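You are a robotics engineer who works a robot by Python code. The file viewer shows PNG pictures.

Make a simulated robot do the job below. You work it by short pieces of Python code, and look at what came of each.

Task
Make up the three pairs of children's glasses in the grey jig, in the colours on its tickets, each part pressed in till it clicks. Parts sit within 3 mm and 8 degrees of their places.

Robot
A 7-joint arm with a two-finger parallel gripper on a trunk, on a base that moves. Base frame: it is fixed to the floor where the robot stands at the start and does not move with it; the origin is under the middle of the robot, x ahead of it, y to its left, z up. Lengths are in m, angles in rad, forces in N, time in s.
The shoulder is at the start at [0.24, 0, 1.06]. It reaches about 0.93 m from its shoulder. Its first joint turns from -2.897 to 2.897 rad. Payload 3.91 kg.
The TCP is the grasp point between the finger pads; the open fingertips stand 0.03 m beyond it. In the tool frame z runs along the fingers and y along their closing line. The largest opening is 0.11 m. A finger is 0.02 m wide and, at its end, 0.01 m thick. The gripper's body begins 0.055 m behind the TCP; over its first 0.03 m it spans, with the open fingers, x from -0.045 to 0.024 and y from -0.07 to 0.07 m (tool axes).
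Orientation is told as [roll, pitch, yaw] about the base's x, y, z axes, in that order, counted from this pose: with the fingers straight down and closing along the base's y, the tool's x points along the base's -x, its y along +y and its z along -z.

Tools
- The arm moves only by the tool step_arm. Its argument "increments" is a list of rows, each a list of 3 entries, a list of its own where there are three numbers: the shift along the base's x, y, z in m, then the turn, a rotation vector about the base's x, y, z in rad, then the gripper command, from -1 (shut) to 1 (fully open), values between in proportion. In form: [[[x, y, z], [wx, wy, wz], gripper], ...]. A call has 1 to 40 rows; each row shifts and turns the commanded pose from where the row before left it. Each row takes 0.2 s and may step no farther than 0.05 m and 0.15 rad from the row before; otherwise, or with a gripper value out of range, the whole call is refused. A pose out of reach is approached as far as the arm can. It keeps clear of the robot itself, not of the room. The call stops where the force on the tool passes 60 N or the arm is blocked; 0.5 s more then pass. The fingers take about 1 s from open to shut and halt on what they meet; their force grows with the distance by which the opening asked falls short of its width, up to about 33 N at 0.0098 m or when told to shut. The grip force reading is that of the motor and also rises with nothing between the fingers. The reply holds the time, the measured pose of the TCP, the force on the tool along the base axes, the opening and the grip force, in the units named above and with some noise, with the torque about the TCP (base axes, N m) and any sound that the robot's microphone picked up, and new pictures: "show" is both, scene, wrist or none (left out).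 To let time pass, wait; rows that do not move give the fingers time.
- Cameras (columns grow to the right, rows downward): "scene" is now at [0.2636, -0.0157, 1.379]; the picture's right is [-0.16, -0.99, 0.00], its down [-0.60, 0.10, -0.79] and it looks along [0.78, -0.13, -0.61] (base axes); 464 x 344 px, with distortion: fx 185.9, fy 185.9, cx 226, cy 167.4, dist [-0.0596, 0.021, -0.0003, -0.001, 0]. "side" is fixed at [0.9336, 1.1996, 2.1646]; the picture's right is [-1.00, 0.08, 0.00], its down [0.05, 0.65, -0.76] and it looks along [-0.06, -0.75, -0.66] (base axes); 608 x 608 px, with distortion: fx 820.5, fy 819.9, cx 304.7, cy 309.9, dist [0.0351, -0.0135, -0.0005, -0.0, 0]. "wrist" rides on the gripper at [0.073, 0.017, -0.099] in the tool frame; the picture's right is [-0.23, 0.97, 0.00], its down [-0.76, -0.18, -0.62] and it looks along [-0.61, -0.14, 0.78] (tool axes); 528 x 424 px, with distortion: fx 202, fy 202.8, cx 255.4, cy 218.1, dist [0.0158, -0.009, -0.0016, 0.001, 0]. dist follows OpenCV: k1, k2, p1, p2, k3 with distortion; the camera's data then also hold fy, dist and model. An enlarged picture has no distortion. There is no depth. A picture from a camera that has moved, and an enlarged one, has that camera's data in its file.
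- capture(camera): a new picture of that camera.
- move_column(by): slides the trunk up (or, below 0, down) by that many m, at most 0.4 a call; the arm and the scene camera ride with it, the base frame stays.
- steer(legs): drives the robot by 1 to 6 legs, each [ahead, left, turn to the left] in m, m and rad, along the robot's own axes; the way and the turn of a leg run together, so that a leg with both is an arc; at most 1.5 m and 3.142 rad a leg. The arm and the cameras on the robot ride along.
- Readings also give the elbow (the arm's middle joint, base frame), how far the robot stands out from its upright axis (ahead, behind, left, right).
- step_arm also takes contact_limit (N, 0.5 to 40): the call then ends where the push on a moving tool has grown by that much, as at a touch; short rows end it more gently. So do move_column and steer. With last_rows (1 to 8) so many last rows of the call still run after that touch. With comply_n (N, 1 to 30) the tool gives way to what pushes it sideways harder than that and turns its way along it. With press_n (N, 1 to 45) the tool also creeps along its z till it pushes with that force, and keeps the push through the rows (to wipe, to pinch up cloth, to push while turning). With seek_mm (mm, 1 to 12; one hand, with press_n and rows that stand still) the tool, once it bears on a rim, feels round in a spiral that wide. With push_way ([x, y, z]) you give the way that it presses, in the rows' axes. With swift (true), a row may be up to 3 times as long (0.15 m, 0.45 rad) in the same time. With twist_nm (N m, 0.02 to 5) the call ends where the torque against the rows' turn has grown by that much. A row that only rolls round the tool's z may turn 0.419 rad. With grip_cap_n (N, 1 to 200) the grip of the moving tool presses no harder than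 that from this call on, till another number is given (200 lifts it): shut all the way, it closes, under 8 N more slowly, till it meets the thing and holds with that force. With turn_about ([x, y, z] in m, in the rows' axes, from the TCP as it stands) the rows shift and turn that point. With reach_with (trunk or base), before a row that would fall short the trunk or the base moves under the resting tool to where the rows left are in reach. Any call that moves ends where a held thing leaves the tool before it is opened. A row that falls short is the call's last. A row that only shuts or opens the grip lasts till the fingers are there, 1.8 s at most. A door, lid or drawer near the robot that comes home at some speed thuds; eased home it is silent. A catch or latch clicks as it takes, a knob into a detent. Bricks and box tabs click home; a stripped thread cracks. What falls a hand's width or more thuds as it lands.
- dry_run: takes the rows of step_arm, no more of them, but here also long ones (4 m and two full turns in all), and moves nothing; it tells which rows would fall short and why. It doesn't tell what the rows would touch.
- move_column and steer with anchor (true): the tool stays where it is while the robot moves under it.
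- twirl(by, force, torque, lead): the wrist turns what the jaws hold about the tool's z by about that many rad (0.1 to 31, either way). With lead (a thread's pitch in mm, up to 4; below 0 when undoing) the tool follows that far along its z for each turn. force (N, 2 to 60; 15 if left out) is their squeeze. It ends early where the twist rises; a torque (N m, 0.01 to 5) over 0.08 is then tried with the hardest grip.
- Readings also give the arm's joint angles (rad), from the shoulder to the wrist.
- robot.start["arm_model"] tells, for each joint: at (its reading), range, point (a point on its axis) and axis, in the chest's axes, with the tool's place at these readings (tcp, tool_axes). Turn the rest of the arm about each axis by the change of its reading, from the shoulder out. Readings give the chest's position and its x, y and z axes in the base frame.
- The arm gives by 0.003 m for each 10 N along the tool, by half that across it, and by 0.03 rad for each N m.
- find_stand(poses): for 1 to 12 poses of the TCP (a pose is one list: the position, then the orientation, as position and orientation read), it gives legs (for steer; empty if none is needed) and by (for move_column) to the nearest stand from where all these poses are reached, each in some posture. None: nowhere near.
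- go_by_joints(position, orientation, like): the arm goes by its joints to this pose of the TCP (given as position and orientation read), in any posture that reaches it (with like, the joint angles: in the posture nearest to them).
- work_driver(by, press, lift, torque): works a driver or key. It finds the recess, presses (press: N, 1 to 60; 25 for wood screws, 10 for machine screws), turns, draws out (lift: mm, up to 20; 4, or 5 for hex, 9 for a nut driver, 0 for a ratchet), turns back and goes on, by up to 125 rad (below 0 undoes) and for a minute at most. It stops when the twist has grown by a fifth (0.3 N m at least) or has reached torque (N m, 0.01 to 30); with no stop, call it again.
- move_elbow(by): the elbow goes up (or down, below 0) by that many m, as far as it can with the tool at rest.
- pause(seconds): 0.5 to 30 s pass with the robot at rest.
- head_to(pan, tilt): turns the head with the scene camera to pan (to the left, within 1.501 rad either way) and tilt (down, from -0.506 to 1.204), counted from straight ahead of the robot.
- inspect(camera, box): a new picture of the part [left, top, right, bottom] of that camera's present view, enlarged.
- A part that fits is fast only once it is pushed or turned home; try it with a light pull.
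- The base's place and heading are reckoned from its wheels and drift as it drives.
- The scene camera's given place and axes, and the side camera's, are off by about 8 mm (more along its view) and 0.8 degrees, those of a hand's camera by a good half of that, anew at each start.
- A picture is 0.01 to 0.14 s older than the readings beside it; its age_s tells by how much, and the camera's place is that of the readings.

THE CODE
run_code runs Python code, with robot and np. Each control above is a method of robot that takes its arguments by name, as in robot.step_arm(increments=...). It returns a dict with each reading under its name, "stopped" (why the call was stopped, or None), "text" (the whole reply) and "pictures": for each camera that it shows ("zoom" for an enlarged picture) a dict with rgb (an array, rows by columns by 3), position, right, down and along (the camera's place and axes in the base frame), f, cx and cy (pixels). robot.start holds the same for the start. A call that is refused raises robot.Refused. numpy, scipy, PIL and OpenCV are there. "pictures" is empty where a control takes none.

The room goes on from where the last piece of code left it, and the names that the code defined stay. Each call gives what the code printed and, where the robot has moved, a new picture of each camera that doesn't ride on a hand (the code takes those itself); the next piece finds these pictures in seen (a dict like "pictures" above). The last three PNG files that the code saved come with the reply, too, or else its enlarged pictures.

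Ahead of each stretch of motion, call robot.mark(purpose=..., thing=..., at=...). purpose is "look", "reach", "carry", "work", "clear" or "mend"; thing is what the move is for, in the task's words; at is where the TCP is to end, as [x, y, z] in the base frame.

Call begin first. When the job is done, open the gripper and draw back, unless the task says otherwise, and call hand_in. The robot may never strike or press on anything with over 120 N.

Request:
begin()

```text
The code runs in /workdir/runs/start0.
t: 0.0
position: [0.4416, -0.3622, 1.1202]
orientation: [0.0, 0.0, 0.0]
wrist_force: [-0.2, -0.4, -0.3]
moment: [0.01, 0.0, -0.01]
grip_width: 0.1098
finger_force: 0.2
joint angles: [0.031, 1.974, 1.148, 1.836, 1.054, 1.834, 1.119]
elbow: [0.5656, -0.0434, 1.2159]
trunk travel left (down, up): [-0.575, 0.107]
robot x, y, heading: [-0.0001, 0.0009, -0.0]
stands out: [0.639, 0.34, 0.34, 0.434]
chest position: [0.14, -0.0003, 1.061]
chest axes: [[1.0, 0.0, 0.0], [0.0, 1.0, 0.0], [0.0, 0.0, 1.0]]
head pan, tilt: [-0.166, 0.656]
at 0 s; pictures: scene, side
```

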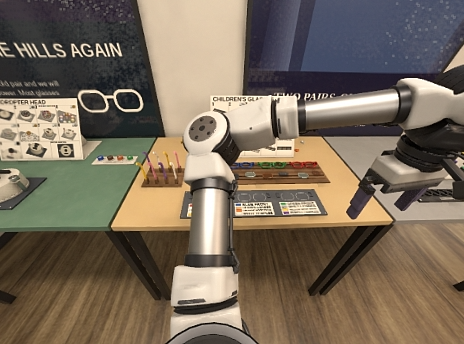

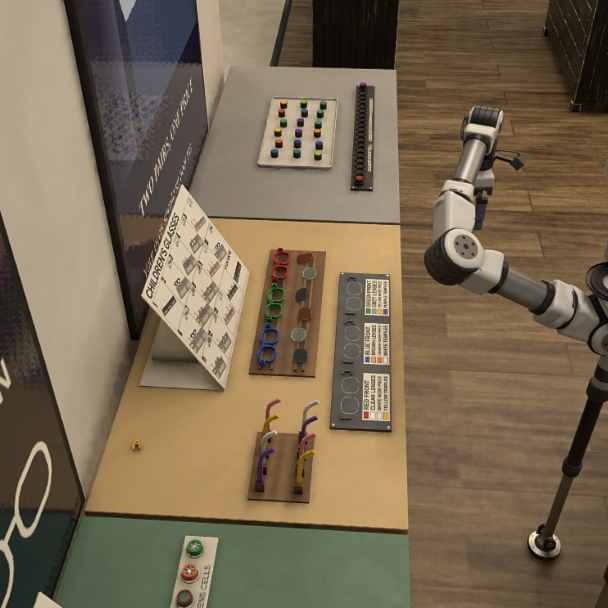

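```python
from PIL import Image
print(robot.start.keys())
print(robot.start['arm_model'])
def save(p,name,scale=1):
    im=Image.fromarray(p['rgb'])
    if scale!=1: im=im.resize((int(im.width*scale),int(im.height*scale)),Image.LANCZOS)
    im.save(name)
r=robot.inspect(camera='side',box=[320,260,410,440]); z=r['pictures']['zoom']; print(z['rgb'].shape,{k:v for k,v in z.items() if k!='rgb'}); save(z,'a.png')
r=robot.inspect(camera='side',box=[235,240,335,385]); z=r['pictures']['zoom']; save(z,'b.png')
r=robot.inspect(camera='side',box=[130,180,260,400]); z=r['pictures']['zoom']; save(z,'c.png')
```

```text
dict_keys(['stopped', 'text', 't', 'position', 'orientation', 'wrist_force', 'moment', 'grip_width', 'finger_force', 'joint angles', 'elbow', 'trunk travel left (down, up)', 'robot x, y, heading', 'stands out', 'chest position', 'chest axes', 'head pan, tilt', 'pictures', 'arm_model'])
{'at': [0.03054, 1.97327, 1.14895, 1.83521, 1.05488, 1.83486, 1.11911], 'range': [[-2.86234, 2.86234], [-1.15192, 2.16421], [-2.56563, 2.56563], [0.03491, 2.56563], [-2.86234, 2.86234], [-2.00713, 2.00713], [-3.00197, 3.00197]], 'point': [[0.1, 0.0, 0.1], [0.1, 0.0, 0.0], [0.1993, -0.003, 0.0423], [0.4244, -0.0421, 0.1543], [0.4054, -0.1514, 0.2012], [0.3021, -0.364, 0.2652], [0.3021, -0.364, 0.1952]], 'axis': [[0.0, 0.0, -1.0], [-0.0305, -0.9995, 0.0], [0.9197, -0.0281, 0.3917], [0.3447, -0.4202, -0.8394], [-0.422, -0.8681, 0.2612], [0.8994, -0.4371, 0.0005], [0.0003, -0.0004, -1.0]], 'slides': [False, False, False, False, False, False, False], 'tcp': [0.3022, -0.3641, 0.0602], 'tool_axes': [[-1.0, 0.0007, -0.0003], [0.0007, 1.0, -0.0004], [0.0003, -0.0004, -1.0]]}
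(608, 608, 3) {'position': array([0.9336, 1.1996, 2.1646]), 'right': array([-0.9971,  0.0761,  0.    ]), 'down': array([ 0.0498,  0.6532, -0.7555]), 'along': array([-0.0575, -0.7533, -0.6551]), 'f': 2770.6, 'cx': 100.4, 'cy': 168.5, 'age_s': 0.103}
at 0 s; pictures: a.png, b.png, c.png
```

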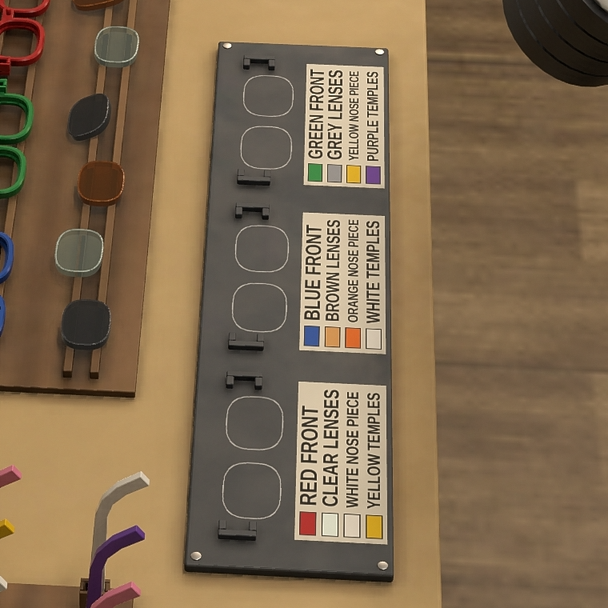

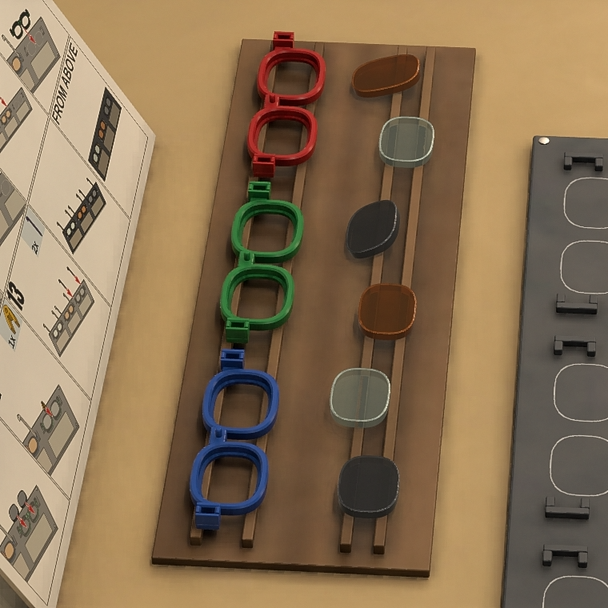

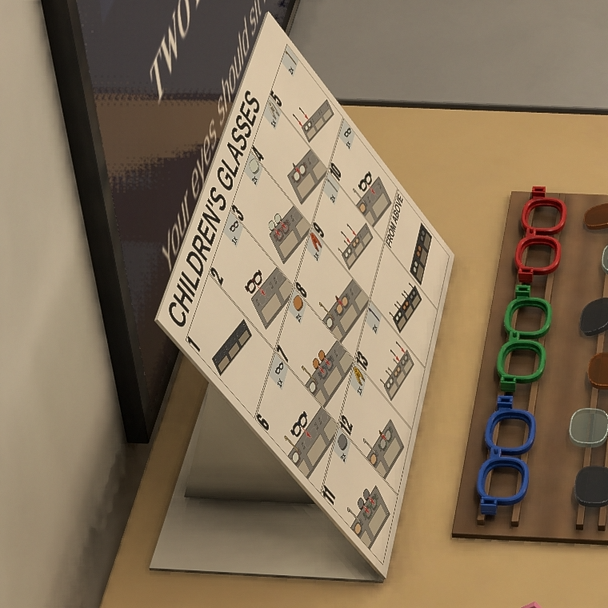

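```python
r=robot.inspect(camera='side',box=[235,390,335,510]); z=r['pictures']['zoom']; save(z,'a.png')
r=robot.inspect(camera='side',box=[110,420,165,475]); z=r['pictures']['zoom']; save(z,'b.png')
r=robot.inspect(camera='scene',box=[120,90,350,240]); z=r['pictures']['zoom']; save(z,'c.png',2)
```

```text
at 0 s; pictures: a.png, b.png, c.png
```

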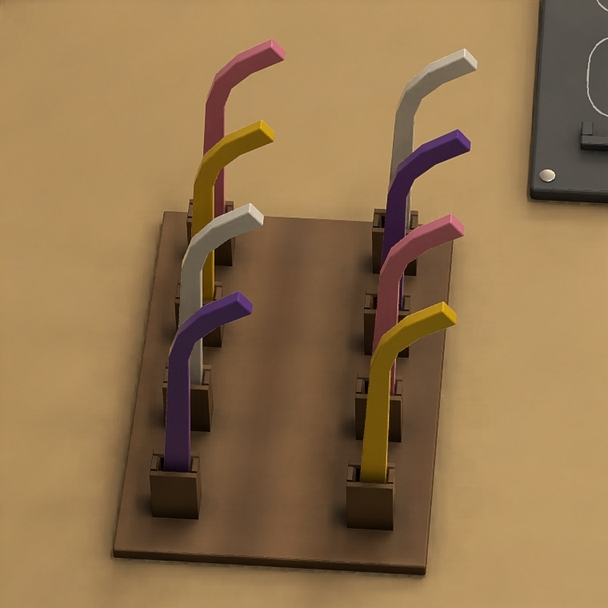

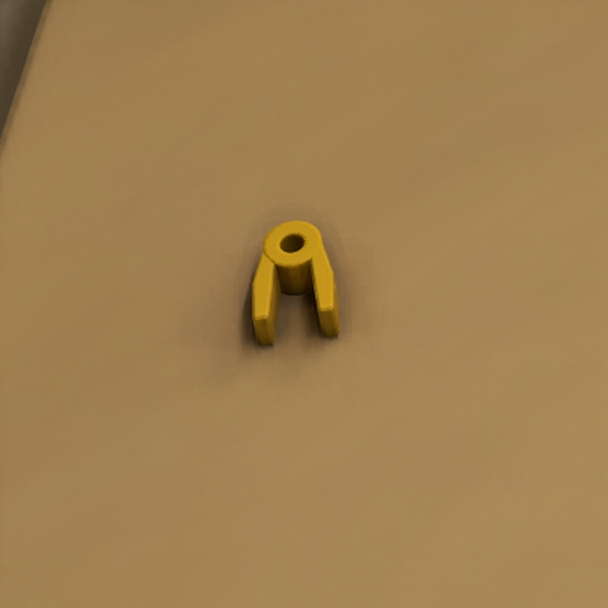

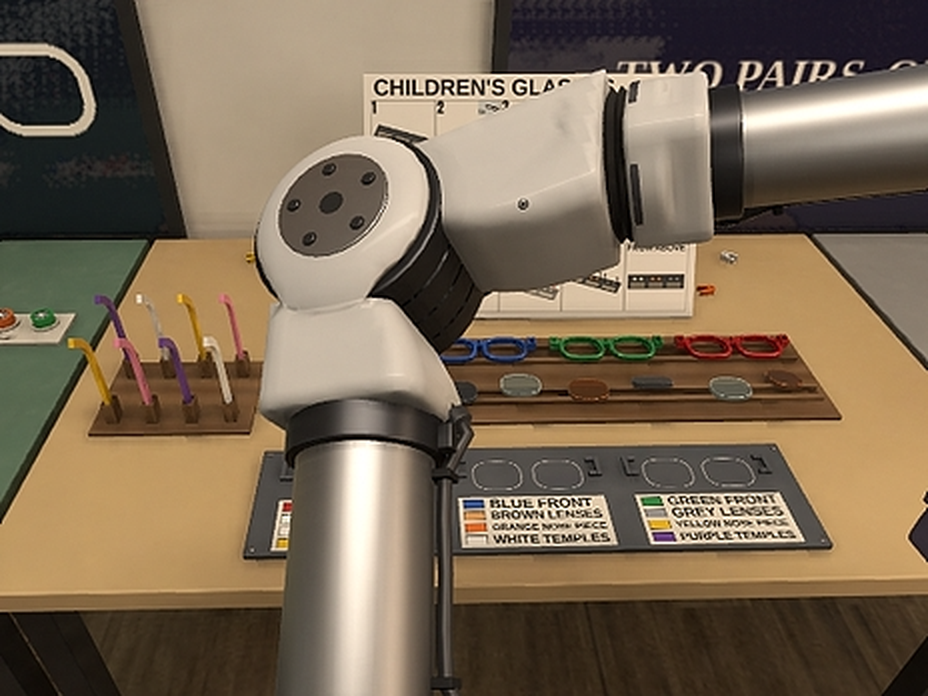

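```python
import cv2
def ray(p,u,v):
    d=np.array(p['along'])+np.array(p['right'])*(u-p['cx'])/p['f']+np.array(p['down'])*(v-p['cy'])/p.get('fy',p['f'])
    return d/np.linalg.norm(d)
def proj(p,X):
    X=np.atleast_2d(X)-np.array(p['position'])
    z=X@np.array(p['along'])
    return np.stack([p['cx']+p['f']*(X@np.array(p['right']))/z,p['cy']+p.get('fy',p['f'])*(X@np.array(p['down']))/z],-1)
def onz(p,u,v,z):
    d=ray(p,u,v); o=np.array(p['position']); return o+d*(z-o[2])/d[2]
def zoom(cam,box):
    return robot.inspect(camera=cam,box=list(box))['pictures']['zoom']
zc=zoom('side',[130,180,260,400])
src=np.float32([[156,318],[269,12],[454,257],[386,580]])
W,H=1800,1350
dst=np.float32([[0,0],[W,0],[W,H],[0,H]])
# normalised coords
nsrc=np.float32([[(u-zc['cx'])/zc['f'],(v-zc['cy'])/zc['f']] for u,v in src])
Hm=cv2.getPerspectiveTransform(dst,nsrc)
acc=np.zeros((H,W,3));wt=np.zeros((H,W,1))
for bx in [(130,175),(170,175),(130,235),(170,235),(150,300),(180,300)]:
    z=zoom('side',[bx[0],bx[1],bx[0]+100,bx[1]+100])
    K=np.array([[z['f'],0,z['cx']],[0,z['f'],z['cy']],[0,0,1]])
    M=K@Hm
    im=cv2.warpPerspective(z['rgb'].astype(np.float32),M,(W,H),flags=cv2.INTER_CUBIC|cv2.WARP_INVERSE_MAP)
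    m=np.zeros((608,608),np.float32); m[4:-4,4:-4]=1
    m=cv2.warpPerspective(m,M,(W,H),flags=cv2.INTER_LINEAR|cv2.WARP_INVERSE_MAP)[...,None]
    acc+=im*m;wt+=m
card=np.clip(acc/np.maximum(wt,1e-6),0,255).astype(np.uint8)
Image.fromarray(card).save('a.png')
```

```text
at 0 s; pictures: a.png
```

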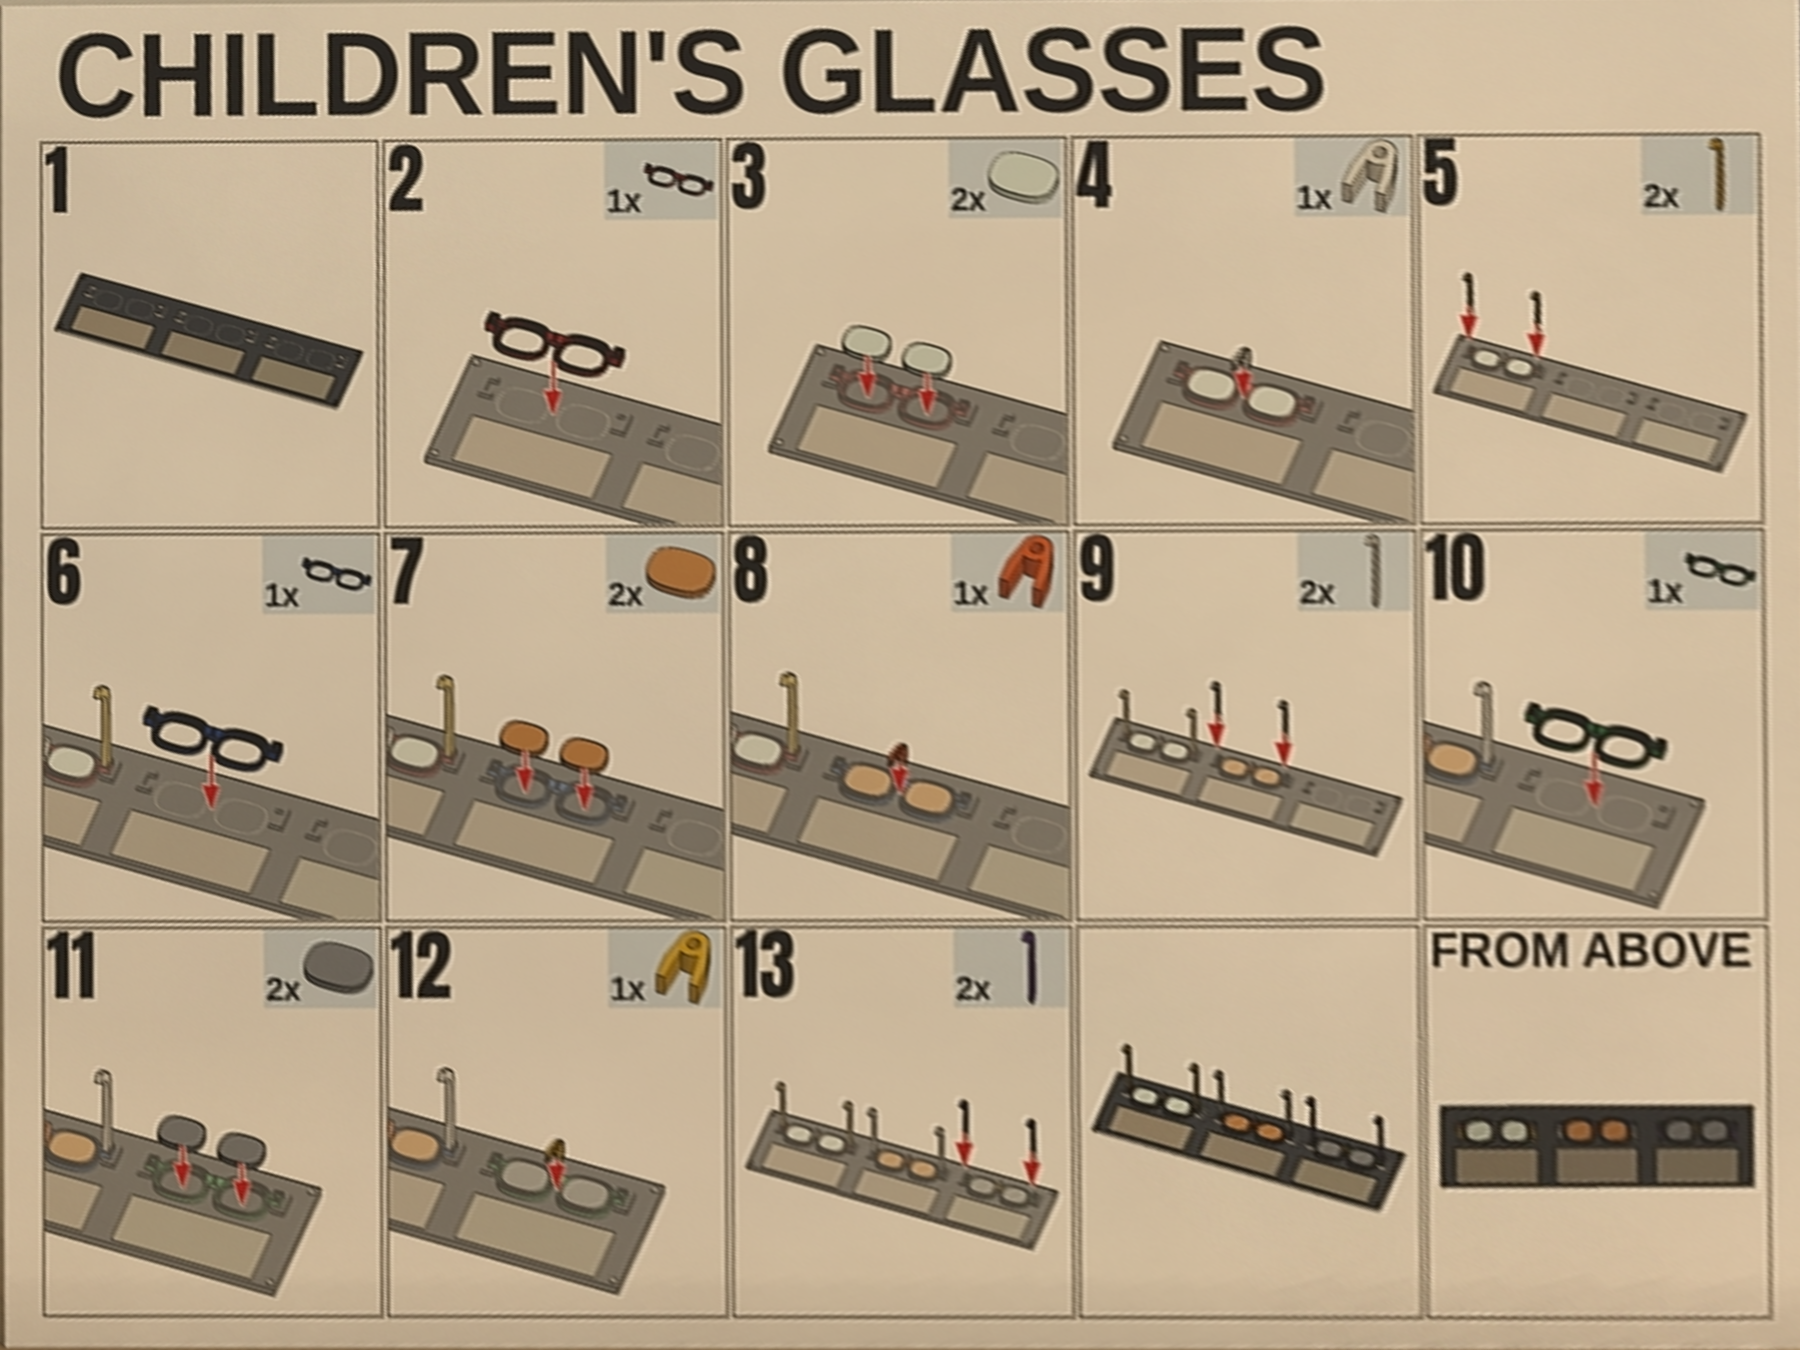

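```python
z=zoom('side',[250,315,310,375]); save(z,'a.png',1.5)
z=zoom('side',[262,245,322,305]); save(z,'b.png',1.5)
z=zoom('side',[325,360,395,430]); save(z,'c.png',1.5)
```

```text
at 0 s; pictures: a.png, b.png, c.png
```

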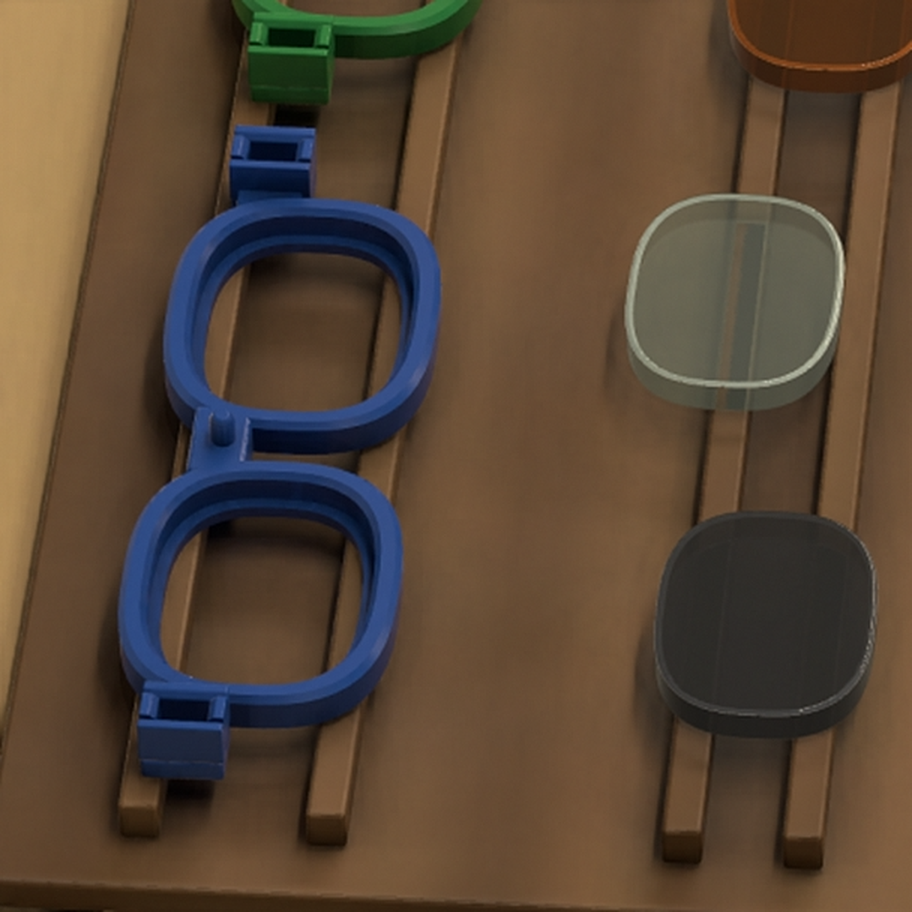

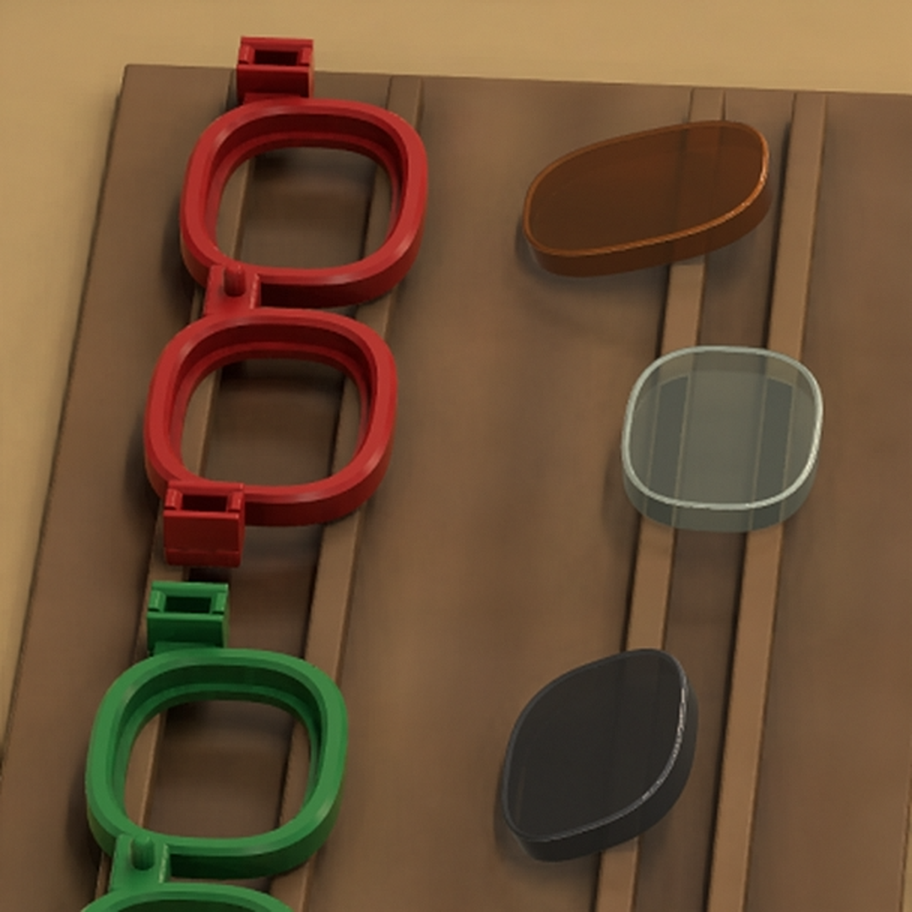

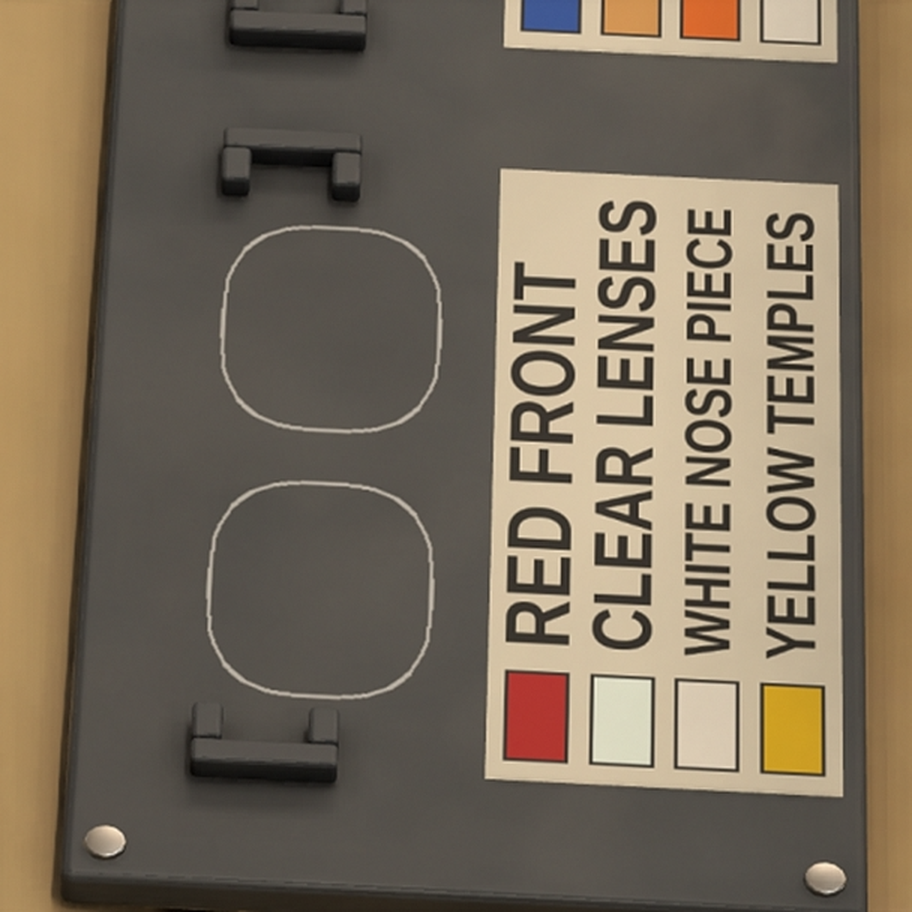

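```python
z=zoom('scene',[255,155,335,215]); save(z,'a.png',2)
z=zoom('scene',[275,140,325,178]); save(z,'b.png',2)
w=robot.capture(camera='wrist')['pictures']['wrist']; save(w,'c.png',2); print({k:v for k,v in w.items() if k!='rgb'})
```

```text
{'position': array([ 0.3683, -0.3465,  1.219 ]), 'right': array([ 2.285e-01,  9.735e-01, -1.000e-04]), 'down': array([ 0.7614, -0.1787,  0.6231]), 'along': array([ 0.6066, -0.1425, -0.7821]), 'f': 202.0, 'cx': 255.4, 'cy': 218.1, 'fy': 202.8, 'dist': array([ 0.0158, -0.009 , -0.0016,  0.001 ,  0.    ]), 'model': 'radial', 'age_s': 0.083}
at 0 s; pictures: a.png, b.png, c.png
```

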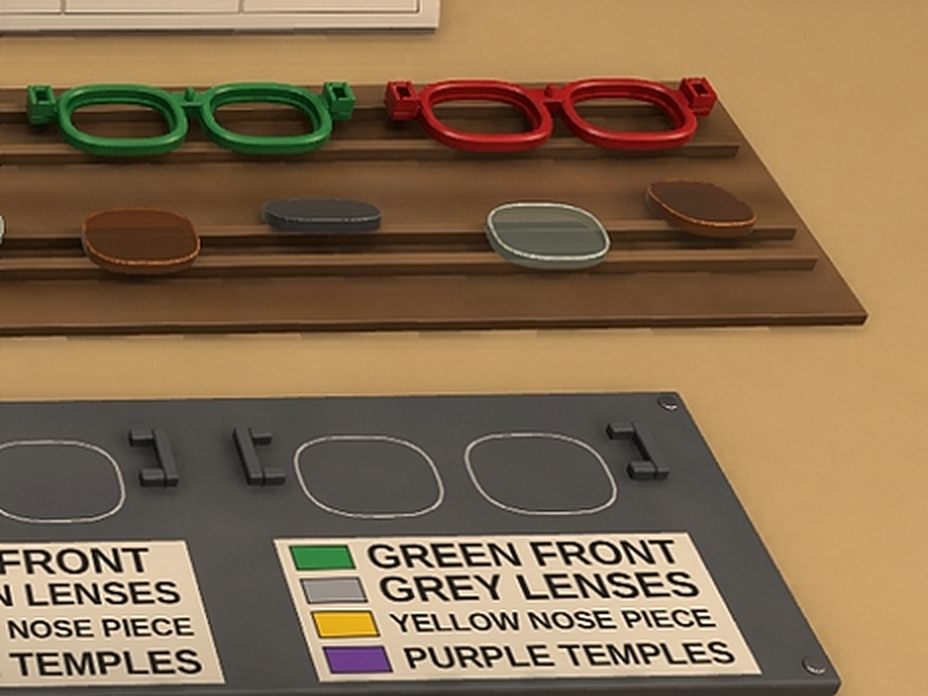

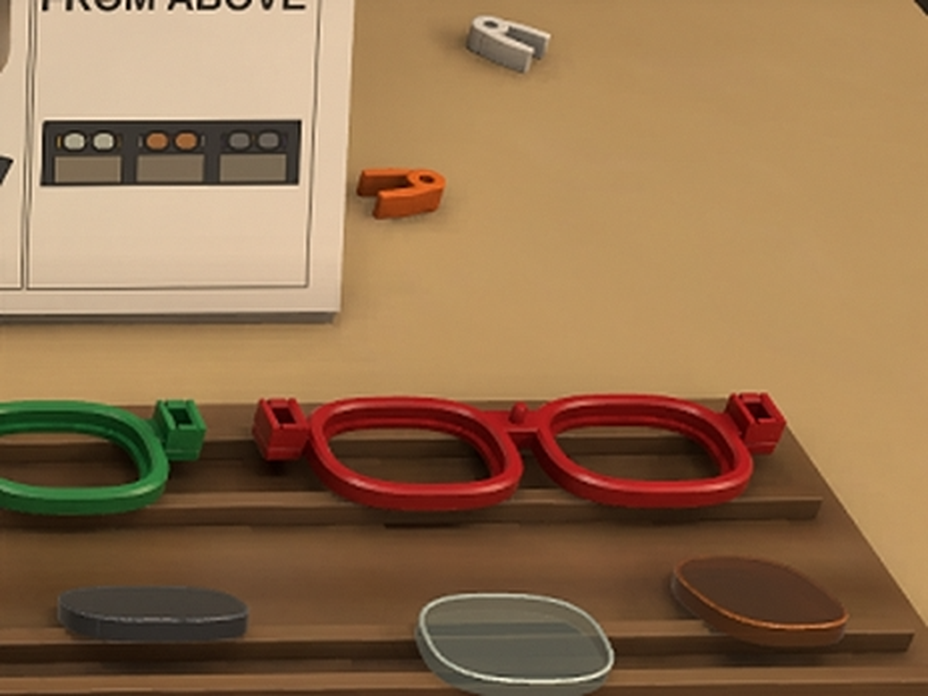

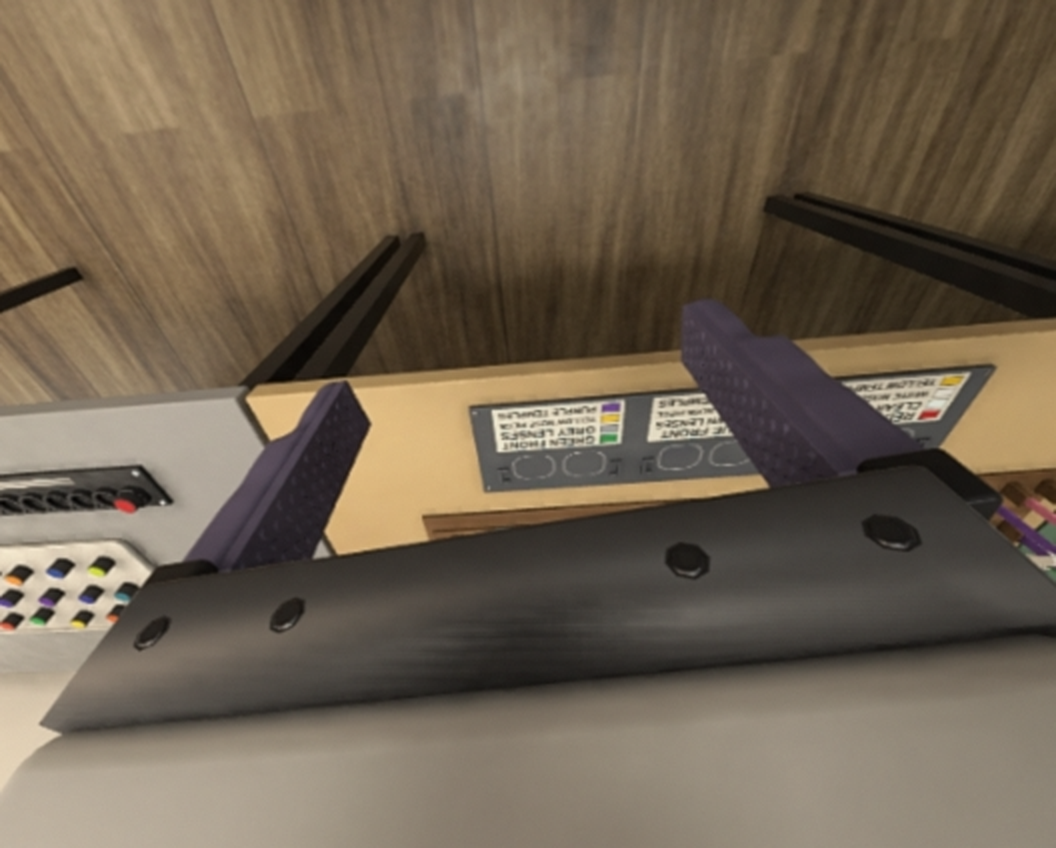

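```python
Z={}
Z['s_jig']=zoom('side',[280,265,450,435])
Z['c_jig']=zoom('scene',[170,130,340,235])
Z['w_jig']=zoom('wrist',[225,170,335,270])
save(Z['s_jig'],'a.png',2);save(Z['c_jig'],'b.png',2);save(Z['w_jig'],'c.png',2)
for k in Z: print(k,Z[k]['rgb'].shape,Z[k]['f'])
```

```text
s_jig (608, 608, 3) 2933.0
c_jig (348, 464, 3) 495.9
w_jig (425, 528, 3) 862.5
at 0 s; pictures: a.png, b.png, c.png
```

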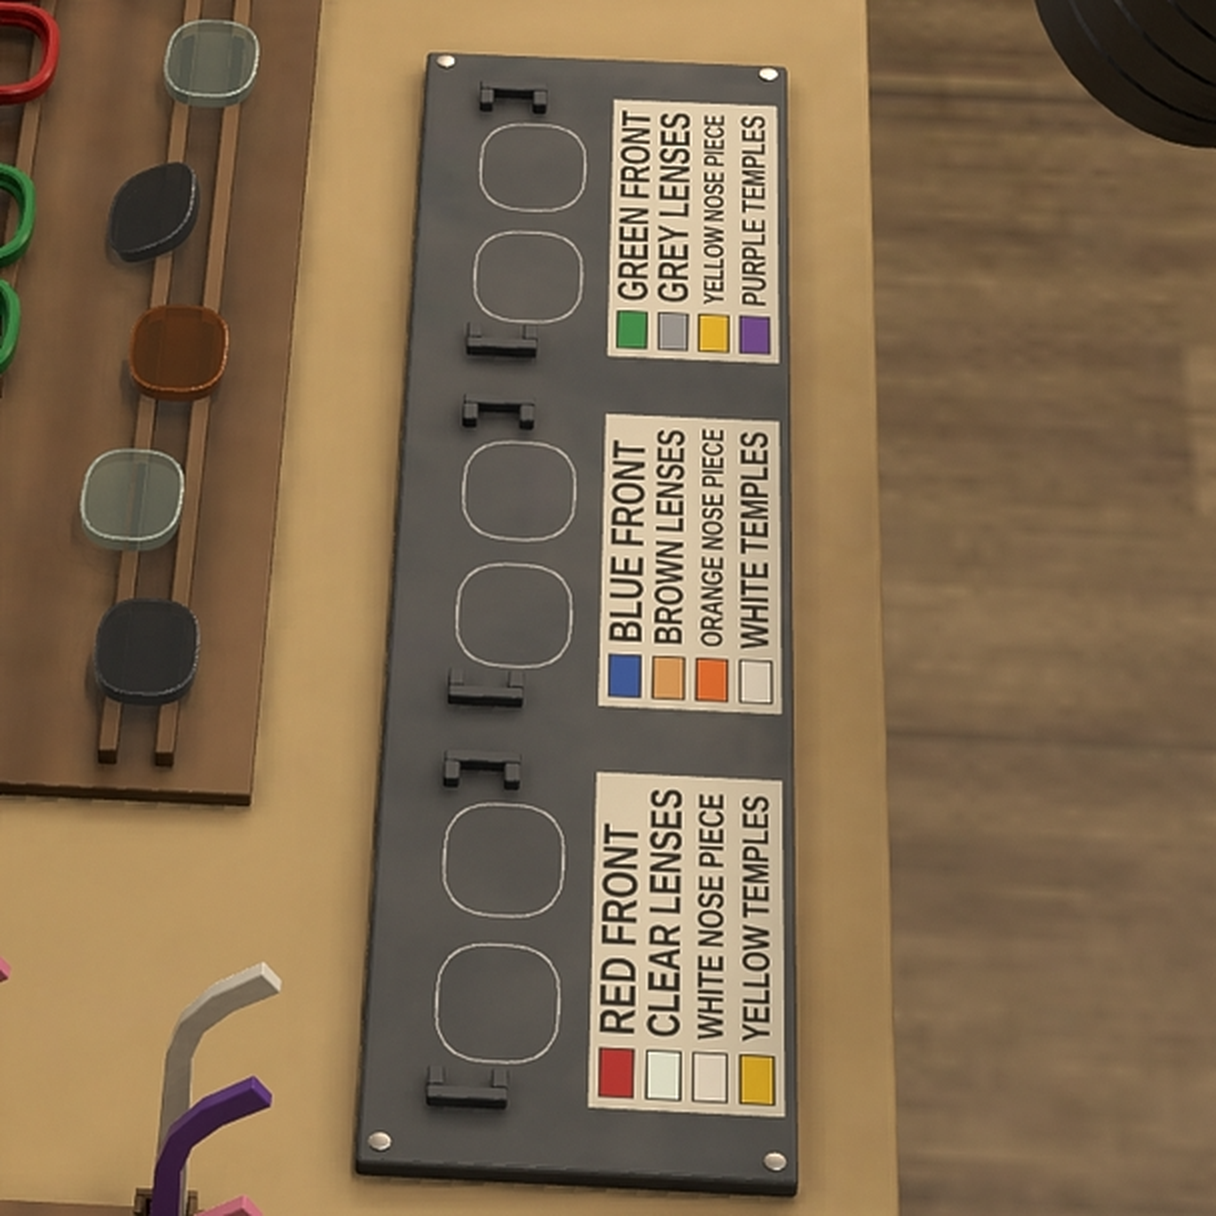

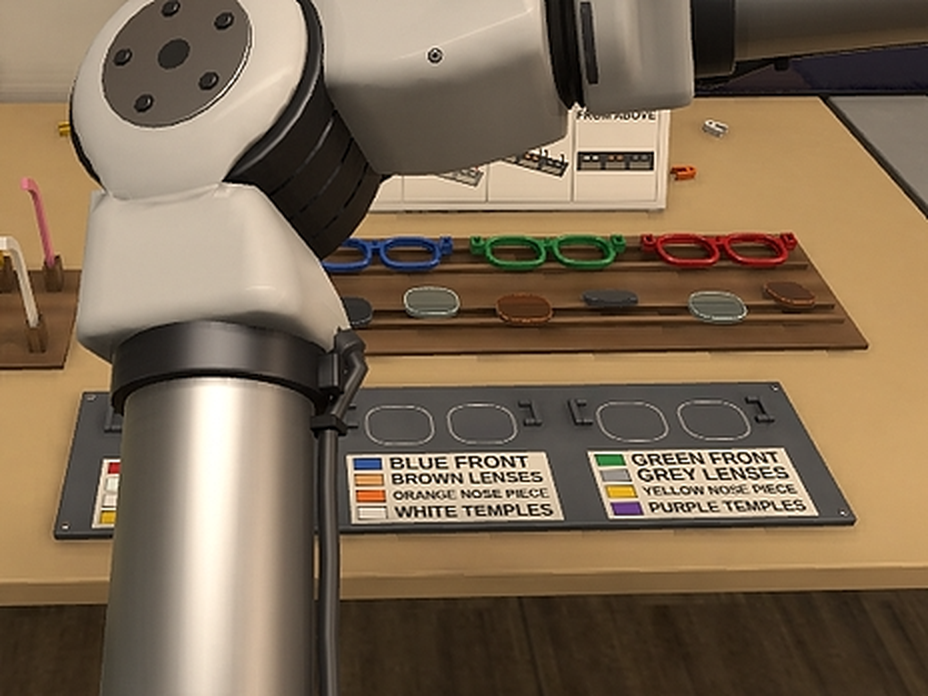

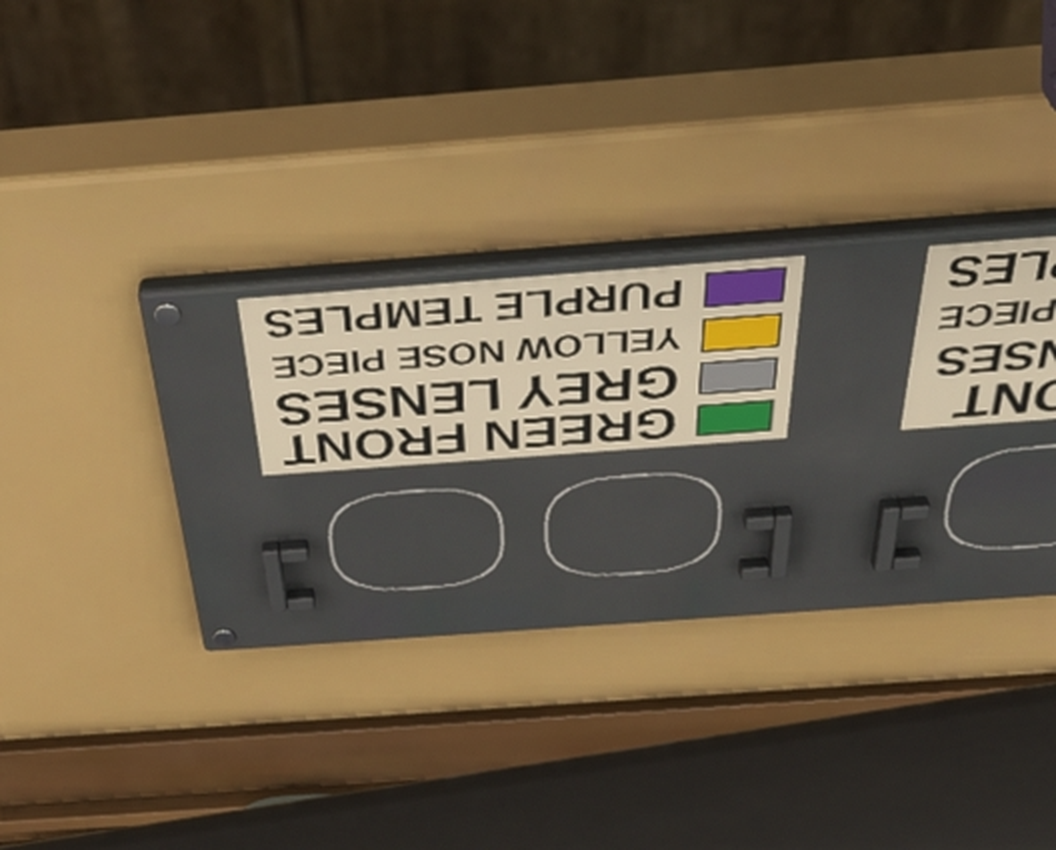

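```python
def tri(obs):
    A=np.zeros((3,3));b=np.zeros(3)
    for p,u,v in obs:
        d=ray(p,u,v);o=np.array(p['position']);M=np.eye(3)-np.outer(d,d);A+=M;b+=M@o
    X=np.linalg.solve(A,b)
    res=[np.linalg.norm(np.cross(X-np.array(p['position']),ray(p,u,v))) for p,u,v in obs]
    return X,np.array(res)
def h(u): return (u+0.5)/2-0.5
S,C,Wz=Z['s_jig'],Z['c_jig'],Z['w_jig']
pts={'scr_far_R':[(S,445,61),(C,775,386),(Wz,223,636)],
'scr_near_R':[(S,768,74),(C,843,511),(Wz,166,314)],
'scr_far_L':[(S,379,1141),(C,90,397)],
'scr_near_L':[(S,775,1161),(C,64,526)],
'g_tl':[(S,608,356),(C,586,452),(Wz,787,437)],
'g_tr':[(S,614,99),(C,783,448),(Wz,263,475)],
'g_bl':[(S,779,363),(C,609,519),(Wz,805,255)],
'g_br':[(S,776,106),(C,820,516),(Wz,238,299)]}
np.set_printoptions(precision=4,suppress=True,linewidth=160)
for k,o in pts.items():
    o=[(p,h(u),h(v)) for p,u,v in o]
    print(k,*tri(o), tri(o[:2])[0], tri(o[1:])[0] if len(o)>2 else '')
```

```text
scr_far_R [ 0.7185 -0.4489  0.8604] [0.0111 0.0067 0.0101] [ 0.7147 -0.4349  0.8673] [ 0.746  -0.4663  0.8381]
scr_near_R [ 0.6053 -0.4328  0.8589] [0.0114 0.0083 0.0101] [ 0.6019 -0.4152  0.87  ] [ 0.6284 -0.4504  0.8331]
scr_far_L [0.7921 0.0575 0.8576] [0.0082 0.0082] [0.7921 0.0575 0.8576] 
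scr_near_L [0.6781 0.0739 0.8571] [0.0086 0.0086] [0.6781 0.0739 0.8571] 
g_tl [ 0.682  -0.2848  0.8586] [0.0107 0.0059 0.0073] [ 0.6783 -0.2759  0.8647] [ 0.6952 -0.2898  0.85  ]
g_tr [ 0.6617 -0.4224  0.8598] [0.0112 0.0072 0.0098] [ 0.6579 -0.4075  0.8684] [ 0.6856 -0.4377  0.8377]
g_bl [ 0.6252 -0.2769  0.858 ] [0.0108 0.0067 0.0066] [ 0.622  -0.2678  0.8653] [ 0.6359 -0.2814  0.8509]
g_br [ 0.6049 -0.4149  0.8584] [0.0112 0.0073 0.0092] [ 0.6016 -0.3996  0.8683] [ 0.6241 -0.4286  0.8384]
at 0 s; pictures: none, as the robot has not moved
```

```python
Z['c_nose']=zoom('scene',[275,140,325,178])
Z['s_ynose']=zoom('side',[110,420,165,475])
Z['s_tem']=zoom('side',[235,390,335,510])
Z['s_rack']=zoom('side',[235,240,335,385])
Z['s_card']=zc
print('white',onz(Z['c_nose'],h(492),h(24),0.862),'orange',onz(Z['c_nose'],h(426),h(179),0.862))
print('yellow',onz(Z['s_ynose'],292,242,0.862))
for n,(u,v) in dict(red=(273,98),green=(247,256),blue=(221,434),br2=(386,72),cl2=(406,139),gr2=(372,226),br1=(387,308),cl1=(360,395),gr1=(368,484)).items():
    print(n,onz(Z['s_rack'],u,v,0.87))
for n,(u,v) in dict(a=(175,462),b=(370,473),c=(211,205),d=(395,215)).items(): print('temple',n,onz(Z['s_tem'],u,v,0.88))
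print('card',onz(zc,386,580,0.852),onz(zc,454,257,0.852),onz(zc,150,568,0.852))
Z['c_all']=zoom('scene',[120,90,350,240])
print('card top', tri([(zc,156,318),(Z['c_all'],h(362),h(73))]))
print('table',[onz(Z['c_all'],h(u),h(v),0.85) for u,v in [(157,240),(806,235),(0,592),(920,572)]])
sd=robot.start['pictures']['side']
print('table side',[onz(sd,u,v,0.85) for u,v in [(407,520),(400,225),(87,512),(190,215)]])
```

```text
white [ 1.0967 -0.5901  0.862 ] orange [ 1.0154 -0.5271  0.862 ]
yellow [1.1929 0.0857 0.862 ]
red [ 0.8756 -0.477   0.87  ]
green [ 0.8984 -0.3281  0.87  ]
blue [ 0.9195 -0.1783  0.87  ]
br2 [ 0.8043 -0.498   0.87  ]
cl2 [ 0.7973 -0.4303  0.87  ]
gr2 [ 0.8239 -0.3498  0.87  ]
br1 [ 0.8207 -0.2761  0.87  ]
cl1 [ 0.8412 -0.204   0.87  ]
gr1 [ 0.8419 -0.1329  0.87  ]
temple a [0.9457 0.2177 0.88  ]
temple b [0.8722 0.2284 0.88  ]
temple c [0.9268 0.0914 0.88  ]
temple d [0.8533 0.1022 0.88  ]
card [ 1.0134 -0.0557  0.852 ] [ 0.9491 -0.465   0.852 ] [ 1.2013 -0.0832  0.852 ]
card top (array([ 1.1641, -0.0859,  1.1135]), array([0.0046, 0.0046]))
table [array([1.2966, 0.2227, 0.85  ]), array([ 1.1499, -0.7516,  0.85  ]), array([0.6829, 0.2769, 0.85  ]), array([ 0.5735, -0.4991,  0.85  ])]
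table side [array([0.6717, 0.3067, 0.85  ]), array([ 0.5269, -0.6511,  0.85  ]), array([1.2763, 0.2426, 0.85  ]), array([ 1.1099, -0.7447,  0.85  ])]
at 0 s; pictures: 026_zoom.png, 027_zoom.png, 028_zoom.png
```

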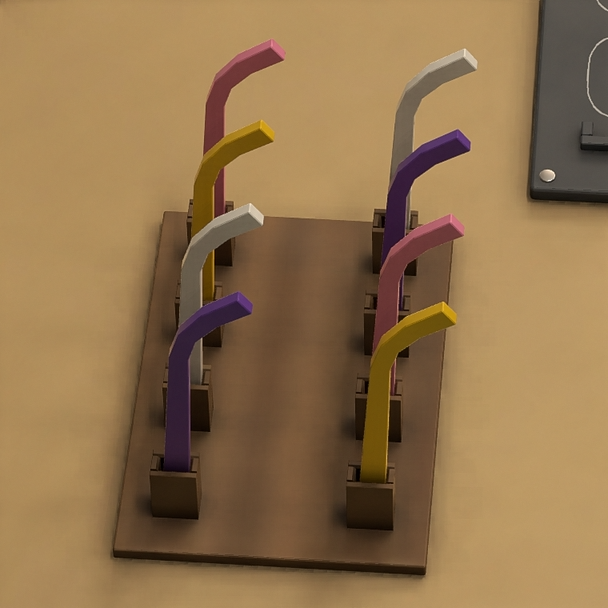

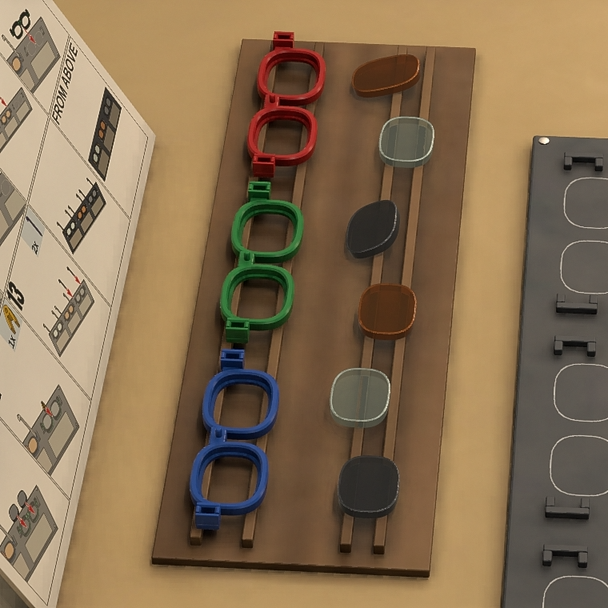

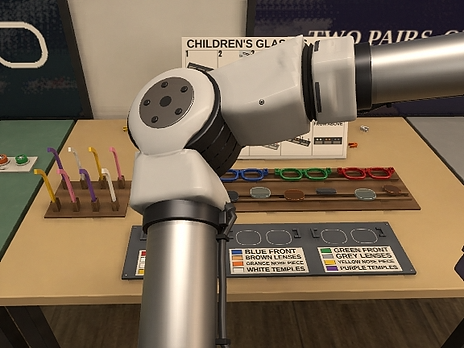

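```python
save(zoom('side',[400,180,608,600]),'a.png',1.5)
th=np.radians(-8.3)
def T2B(u,v,z=None):
    x=u*np.cos(th)-v*np.sin(th); y=u*np.sin(th)+v*np.cos(th)
    return [x,y] if z is None else [x,y,z]
P_white=[1.097,-0.59,0.883,0,0,th+0.8]
P_or=[1.015,-0.527,0.883,0,0,th-1.4]
P_ye=[1.193,0.086,0.883,0,0,th-1.5]
base=[T2B(0.745,0.15,0.89)+[0,0,th],T2B(0.745,-0.085,0.89)+[0,0,th],T2B(0.935,-0.346,0.89)+[0,0,th],T2B(0.904,0.31,1.0)+[0,0,th],T2B(0.83,0.352,1.0)+[0,0,th]]
for ps in [base,base+[P_or],base+[P_or,P_white],base+[P_or,P_white,P_ye],base+[P_ye]]:
    r=robot.find_stand(poses=ps); print(r['text'])
```

```text
legs: [[0.225, -0.075, 0.0]]
by: 0.0
legs: [[0.375, -0.075, 0.0]]
by: -0.2
legs: [[0.375, -0.3, 0.0]]
by: -0.2
legs: None
by: None
legs: [[0.375, 0.0, 0.0]]
by: -0.2
at 0 s; pictures: scene, side, a.png
```

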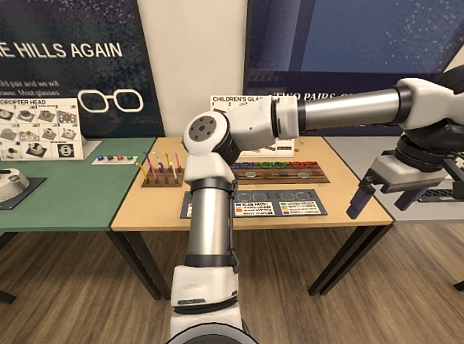

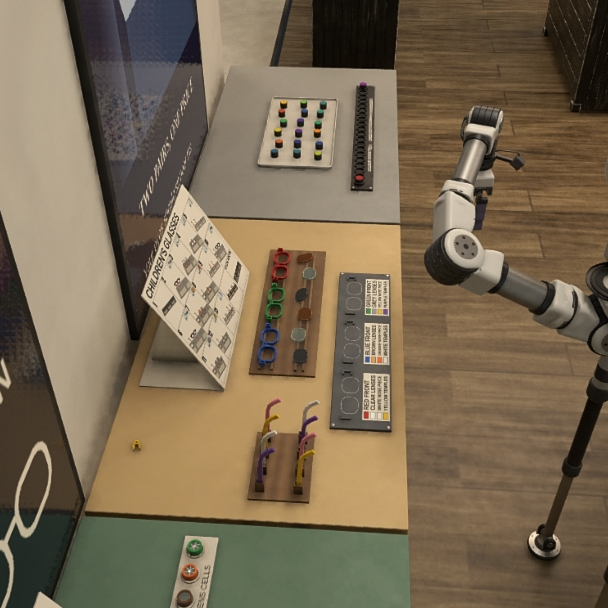

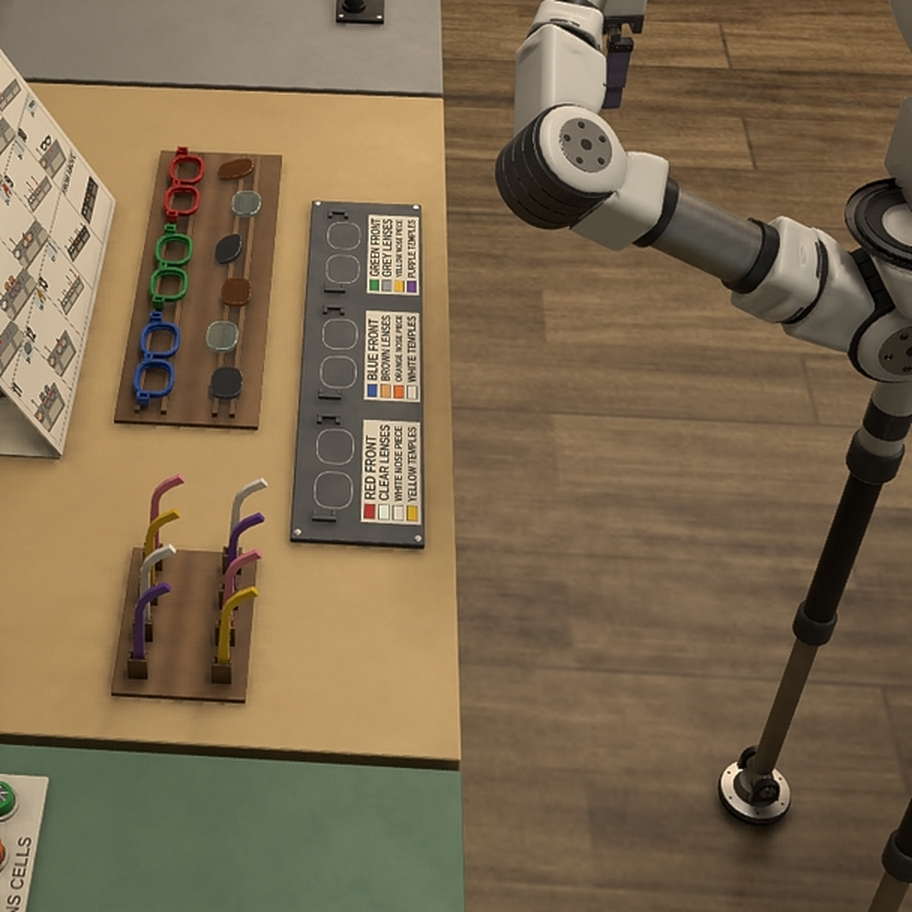

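```python
from scipy.spatial.transform import Rotation as Rot
from scipy.optimize import least_squares
AM=robot.start['arm_model']
q0=np.array(AM['at']);AX=np.array(AM['axis']);AX/=np.linalg.norm(AX,axis=1)[:,None];PT=np.array(AM['point']);RNG=np.array(AM['range'])
def fk(q):
    R=np.eye(3);t=np.zeros(3);pts=[]
    for i in range(7):
        pts.append(R@PT[i]+t)
        Ri=Rot.from_rotvec(AX[i]*(q[i]-q0[i])).as_matrix()
        t=R@(PT[i]-Ri@PT[i])+t;R=R@Ri
    return R@np.array(AM['tcp'])+t,R@np.array(AM['tool_axes']).T,np.array(pts)
for q4 in [0.035,0.1,0.2,0.3,0.5,0.8,1.2,2.0,2.56]:
    q=q0.copy();q[3]=q4;p,R,pts=fk(q);print(q4,np.linalg.norm(pts[5]-pts[1]))
print(fk(np.zeros(7)))
R0=np.diag([-1.,1,-1])
def Rof(o): return Rot.from_euler('xyz',o).as_matrix()@R0
for d in [0.3,0.35,0.4,0.45,0.48,0.5,0.52]:
    r=robot.dry_run(increments=[[[0.24+0.2+d-0.4416,0.3622,0.883-1.1202],[0,0,0],1]]);print(0.2+d,r['text'])
```

```text
0.035 0.7211245654158143
0.1 0.722628225365253
0.2 0.7234509521405519
0.3 0.7224654283250269
0.5 0.7150839956350239
0.8 0.6906577944375395
1.2 0.6341071253301609
2.0 0.44842856354073074
2.56 0.27407457892388715
(array([ 0.1001, -0.0001, -0.925 ]), array([[-1., -0.,  0.],
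       [-0.,  1.,  0.],
       [-0.,  0., -1.]]), array([[ 0.1   ,  0.    ,  0.1   ],
       [ 0.1   ,  0.    ,  0.    ],
       [ 0.1   ,  0.    , -0.108 ],
       [ 0.1353,  0.    , -0.36  ],
       [ 0.1   ,  0.    , -0.4751],
       [ 0.1   , -0.    , -0.72  ],
       [ 0.1   , -0.    , -0.79  ]]))
0.5 every row is in reach
0.55 every row is in reach
0.6000000000000001 every row is in reach
0.65 every row is in reach
0.6799999999999999 every row is in reach
0.7 every row is in reach
0.72 every row is in reach
at 0 s; pictures: scene, side
```

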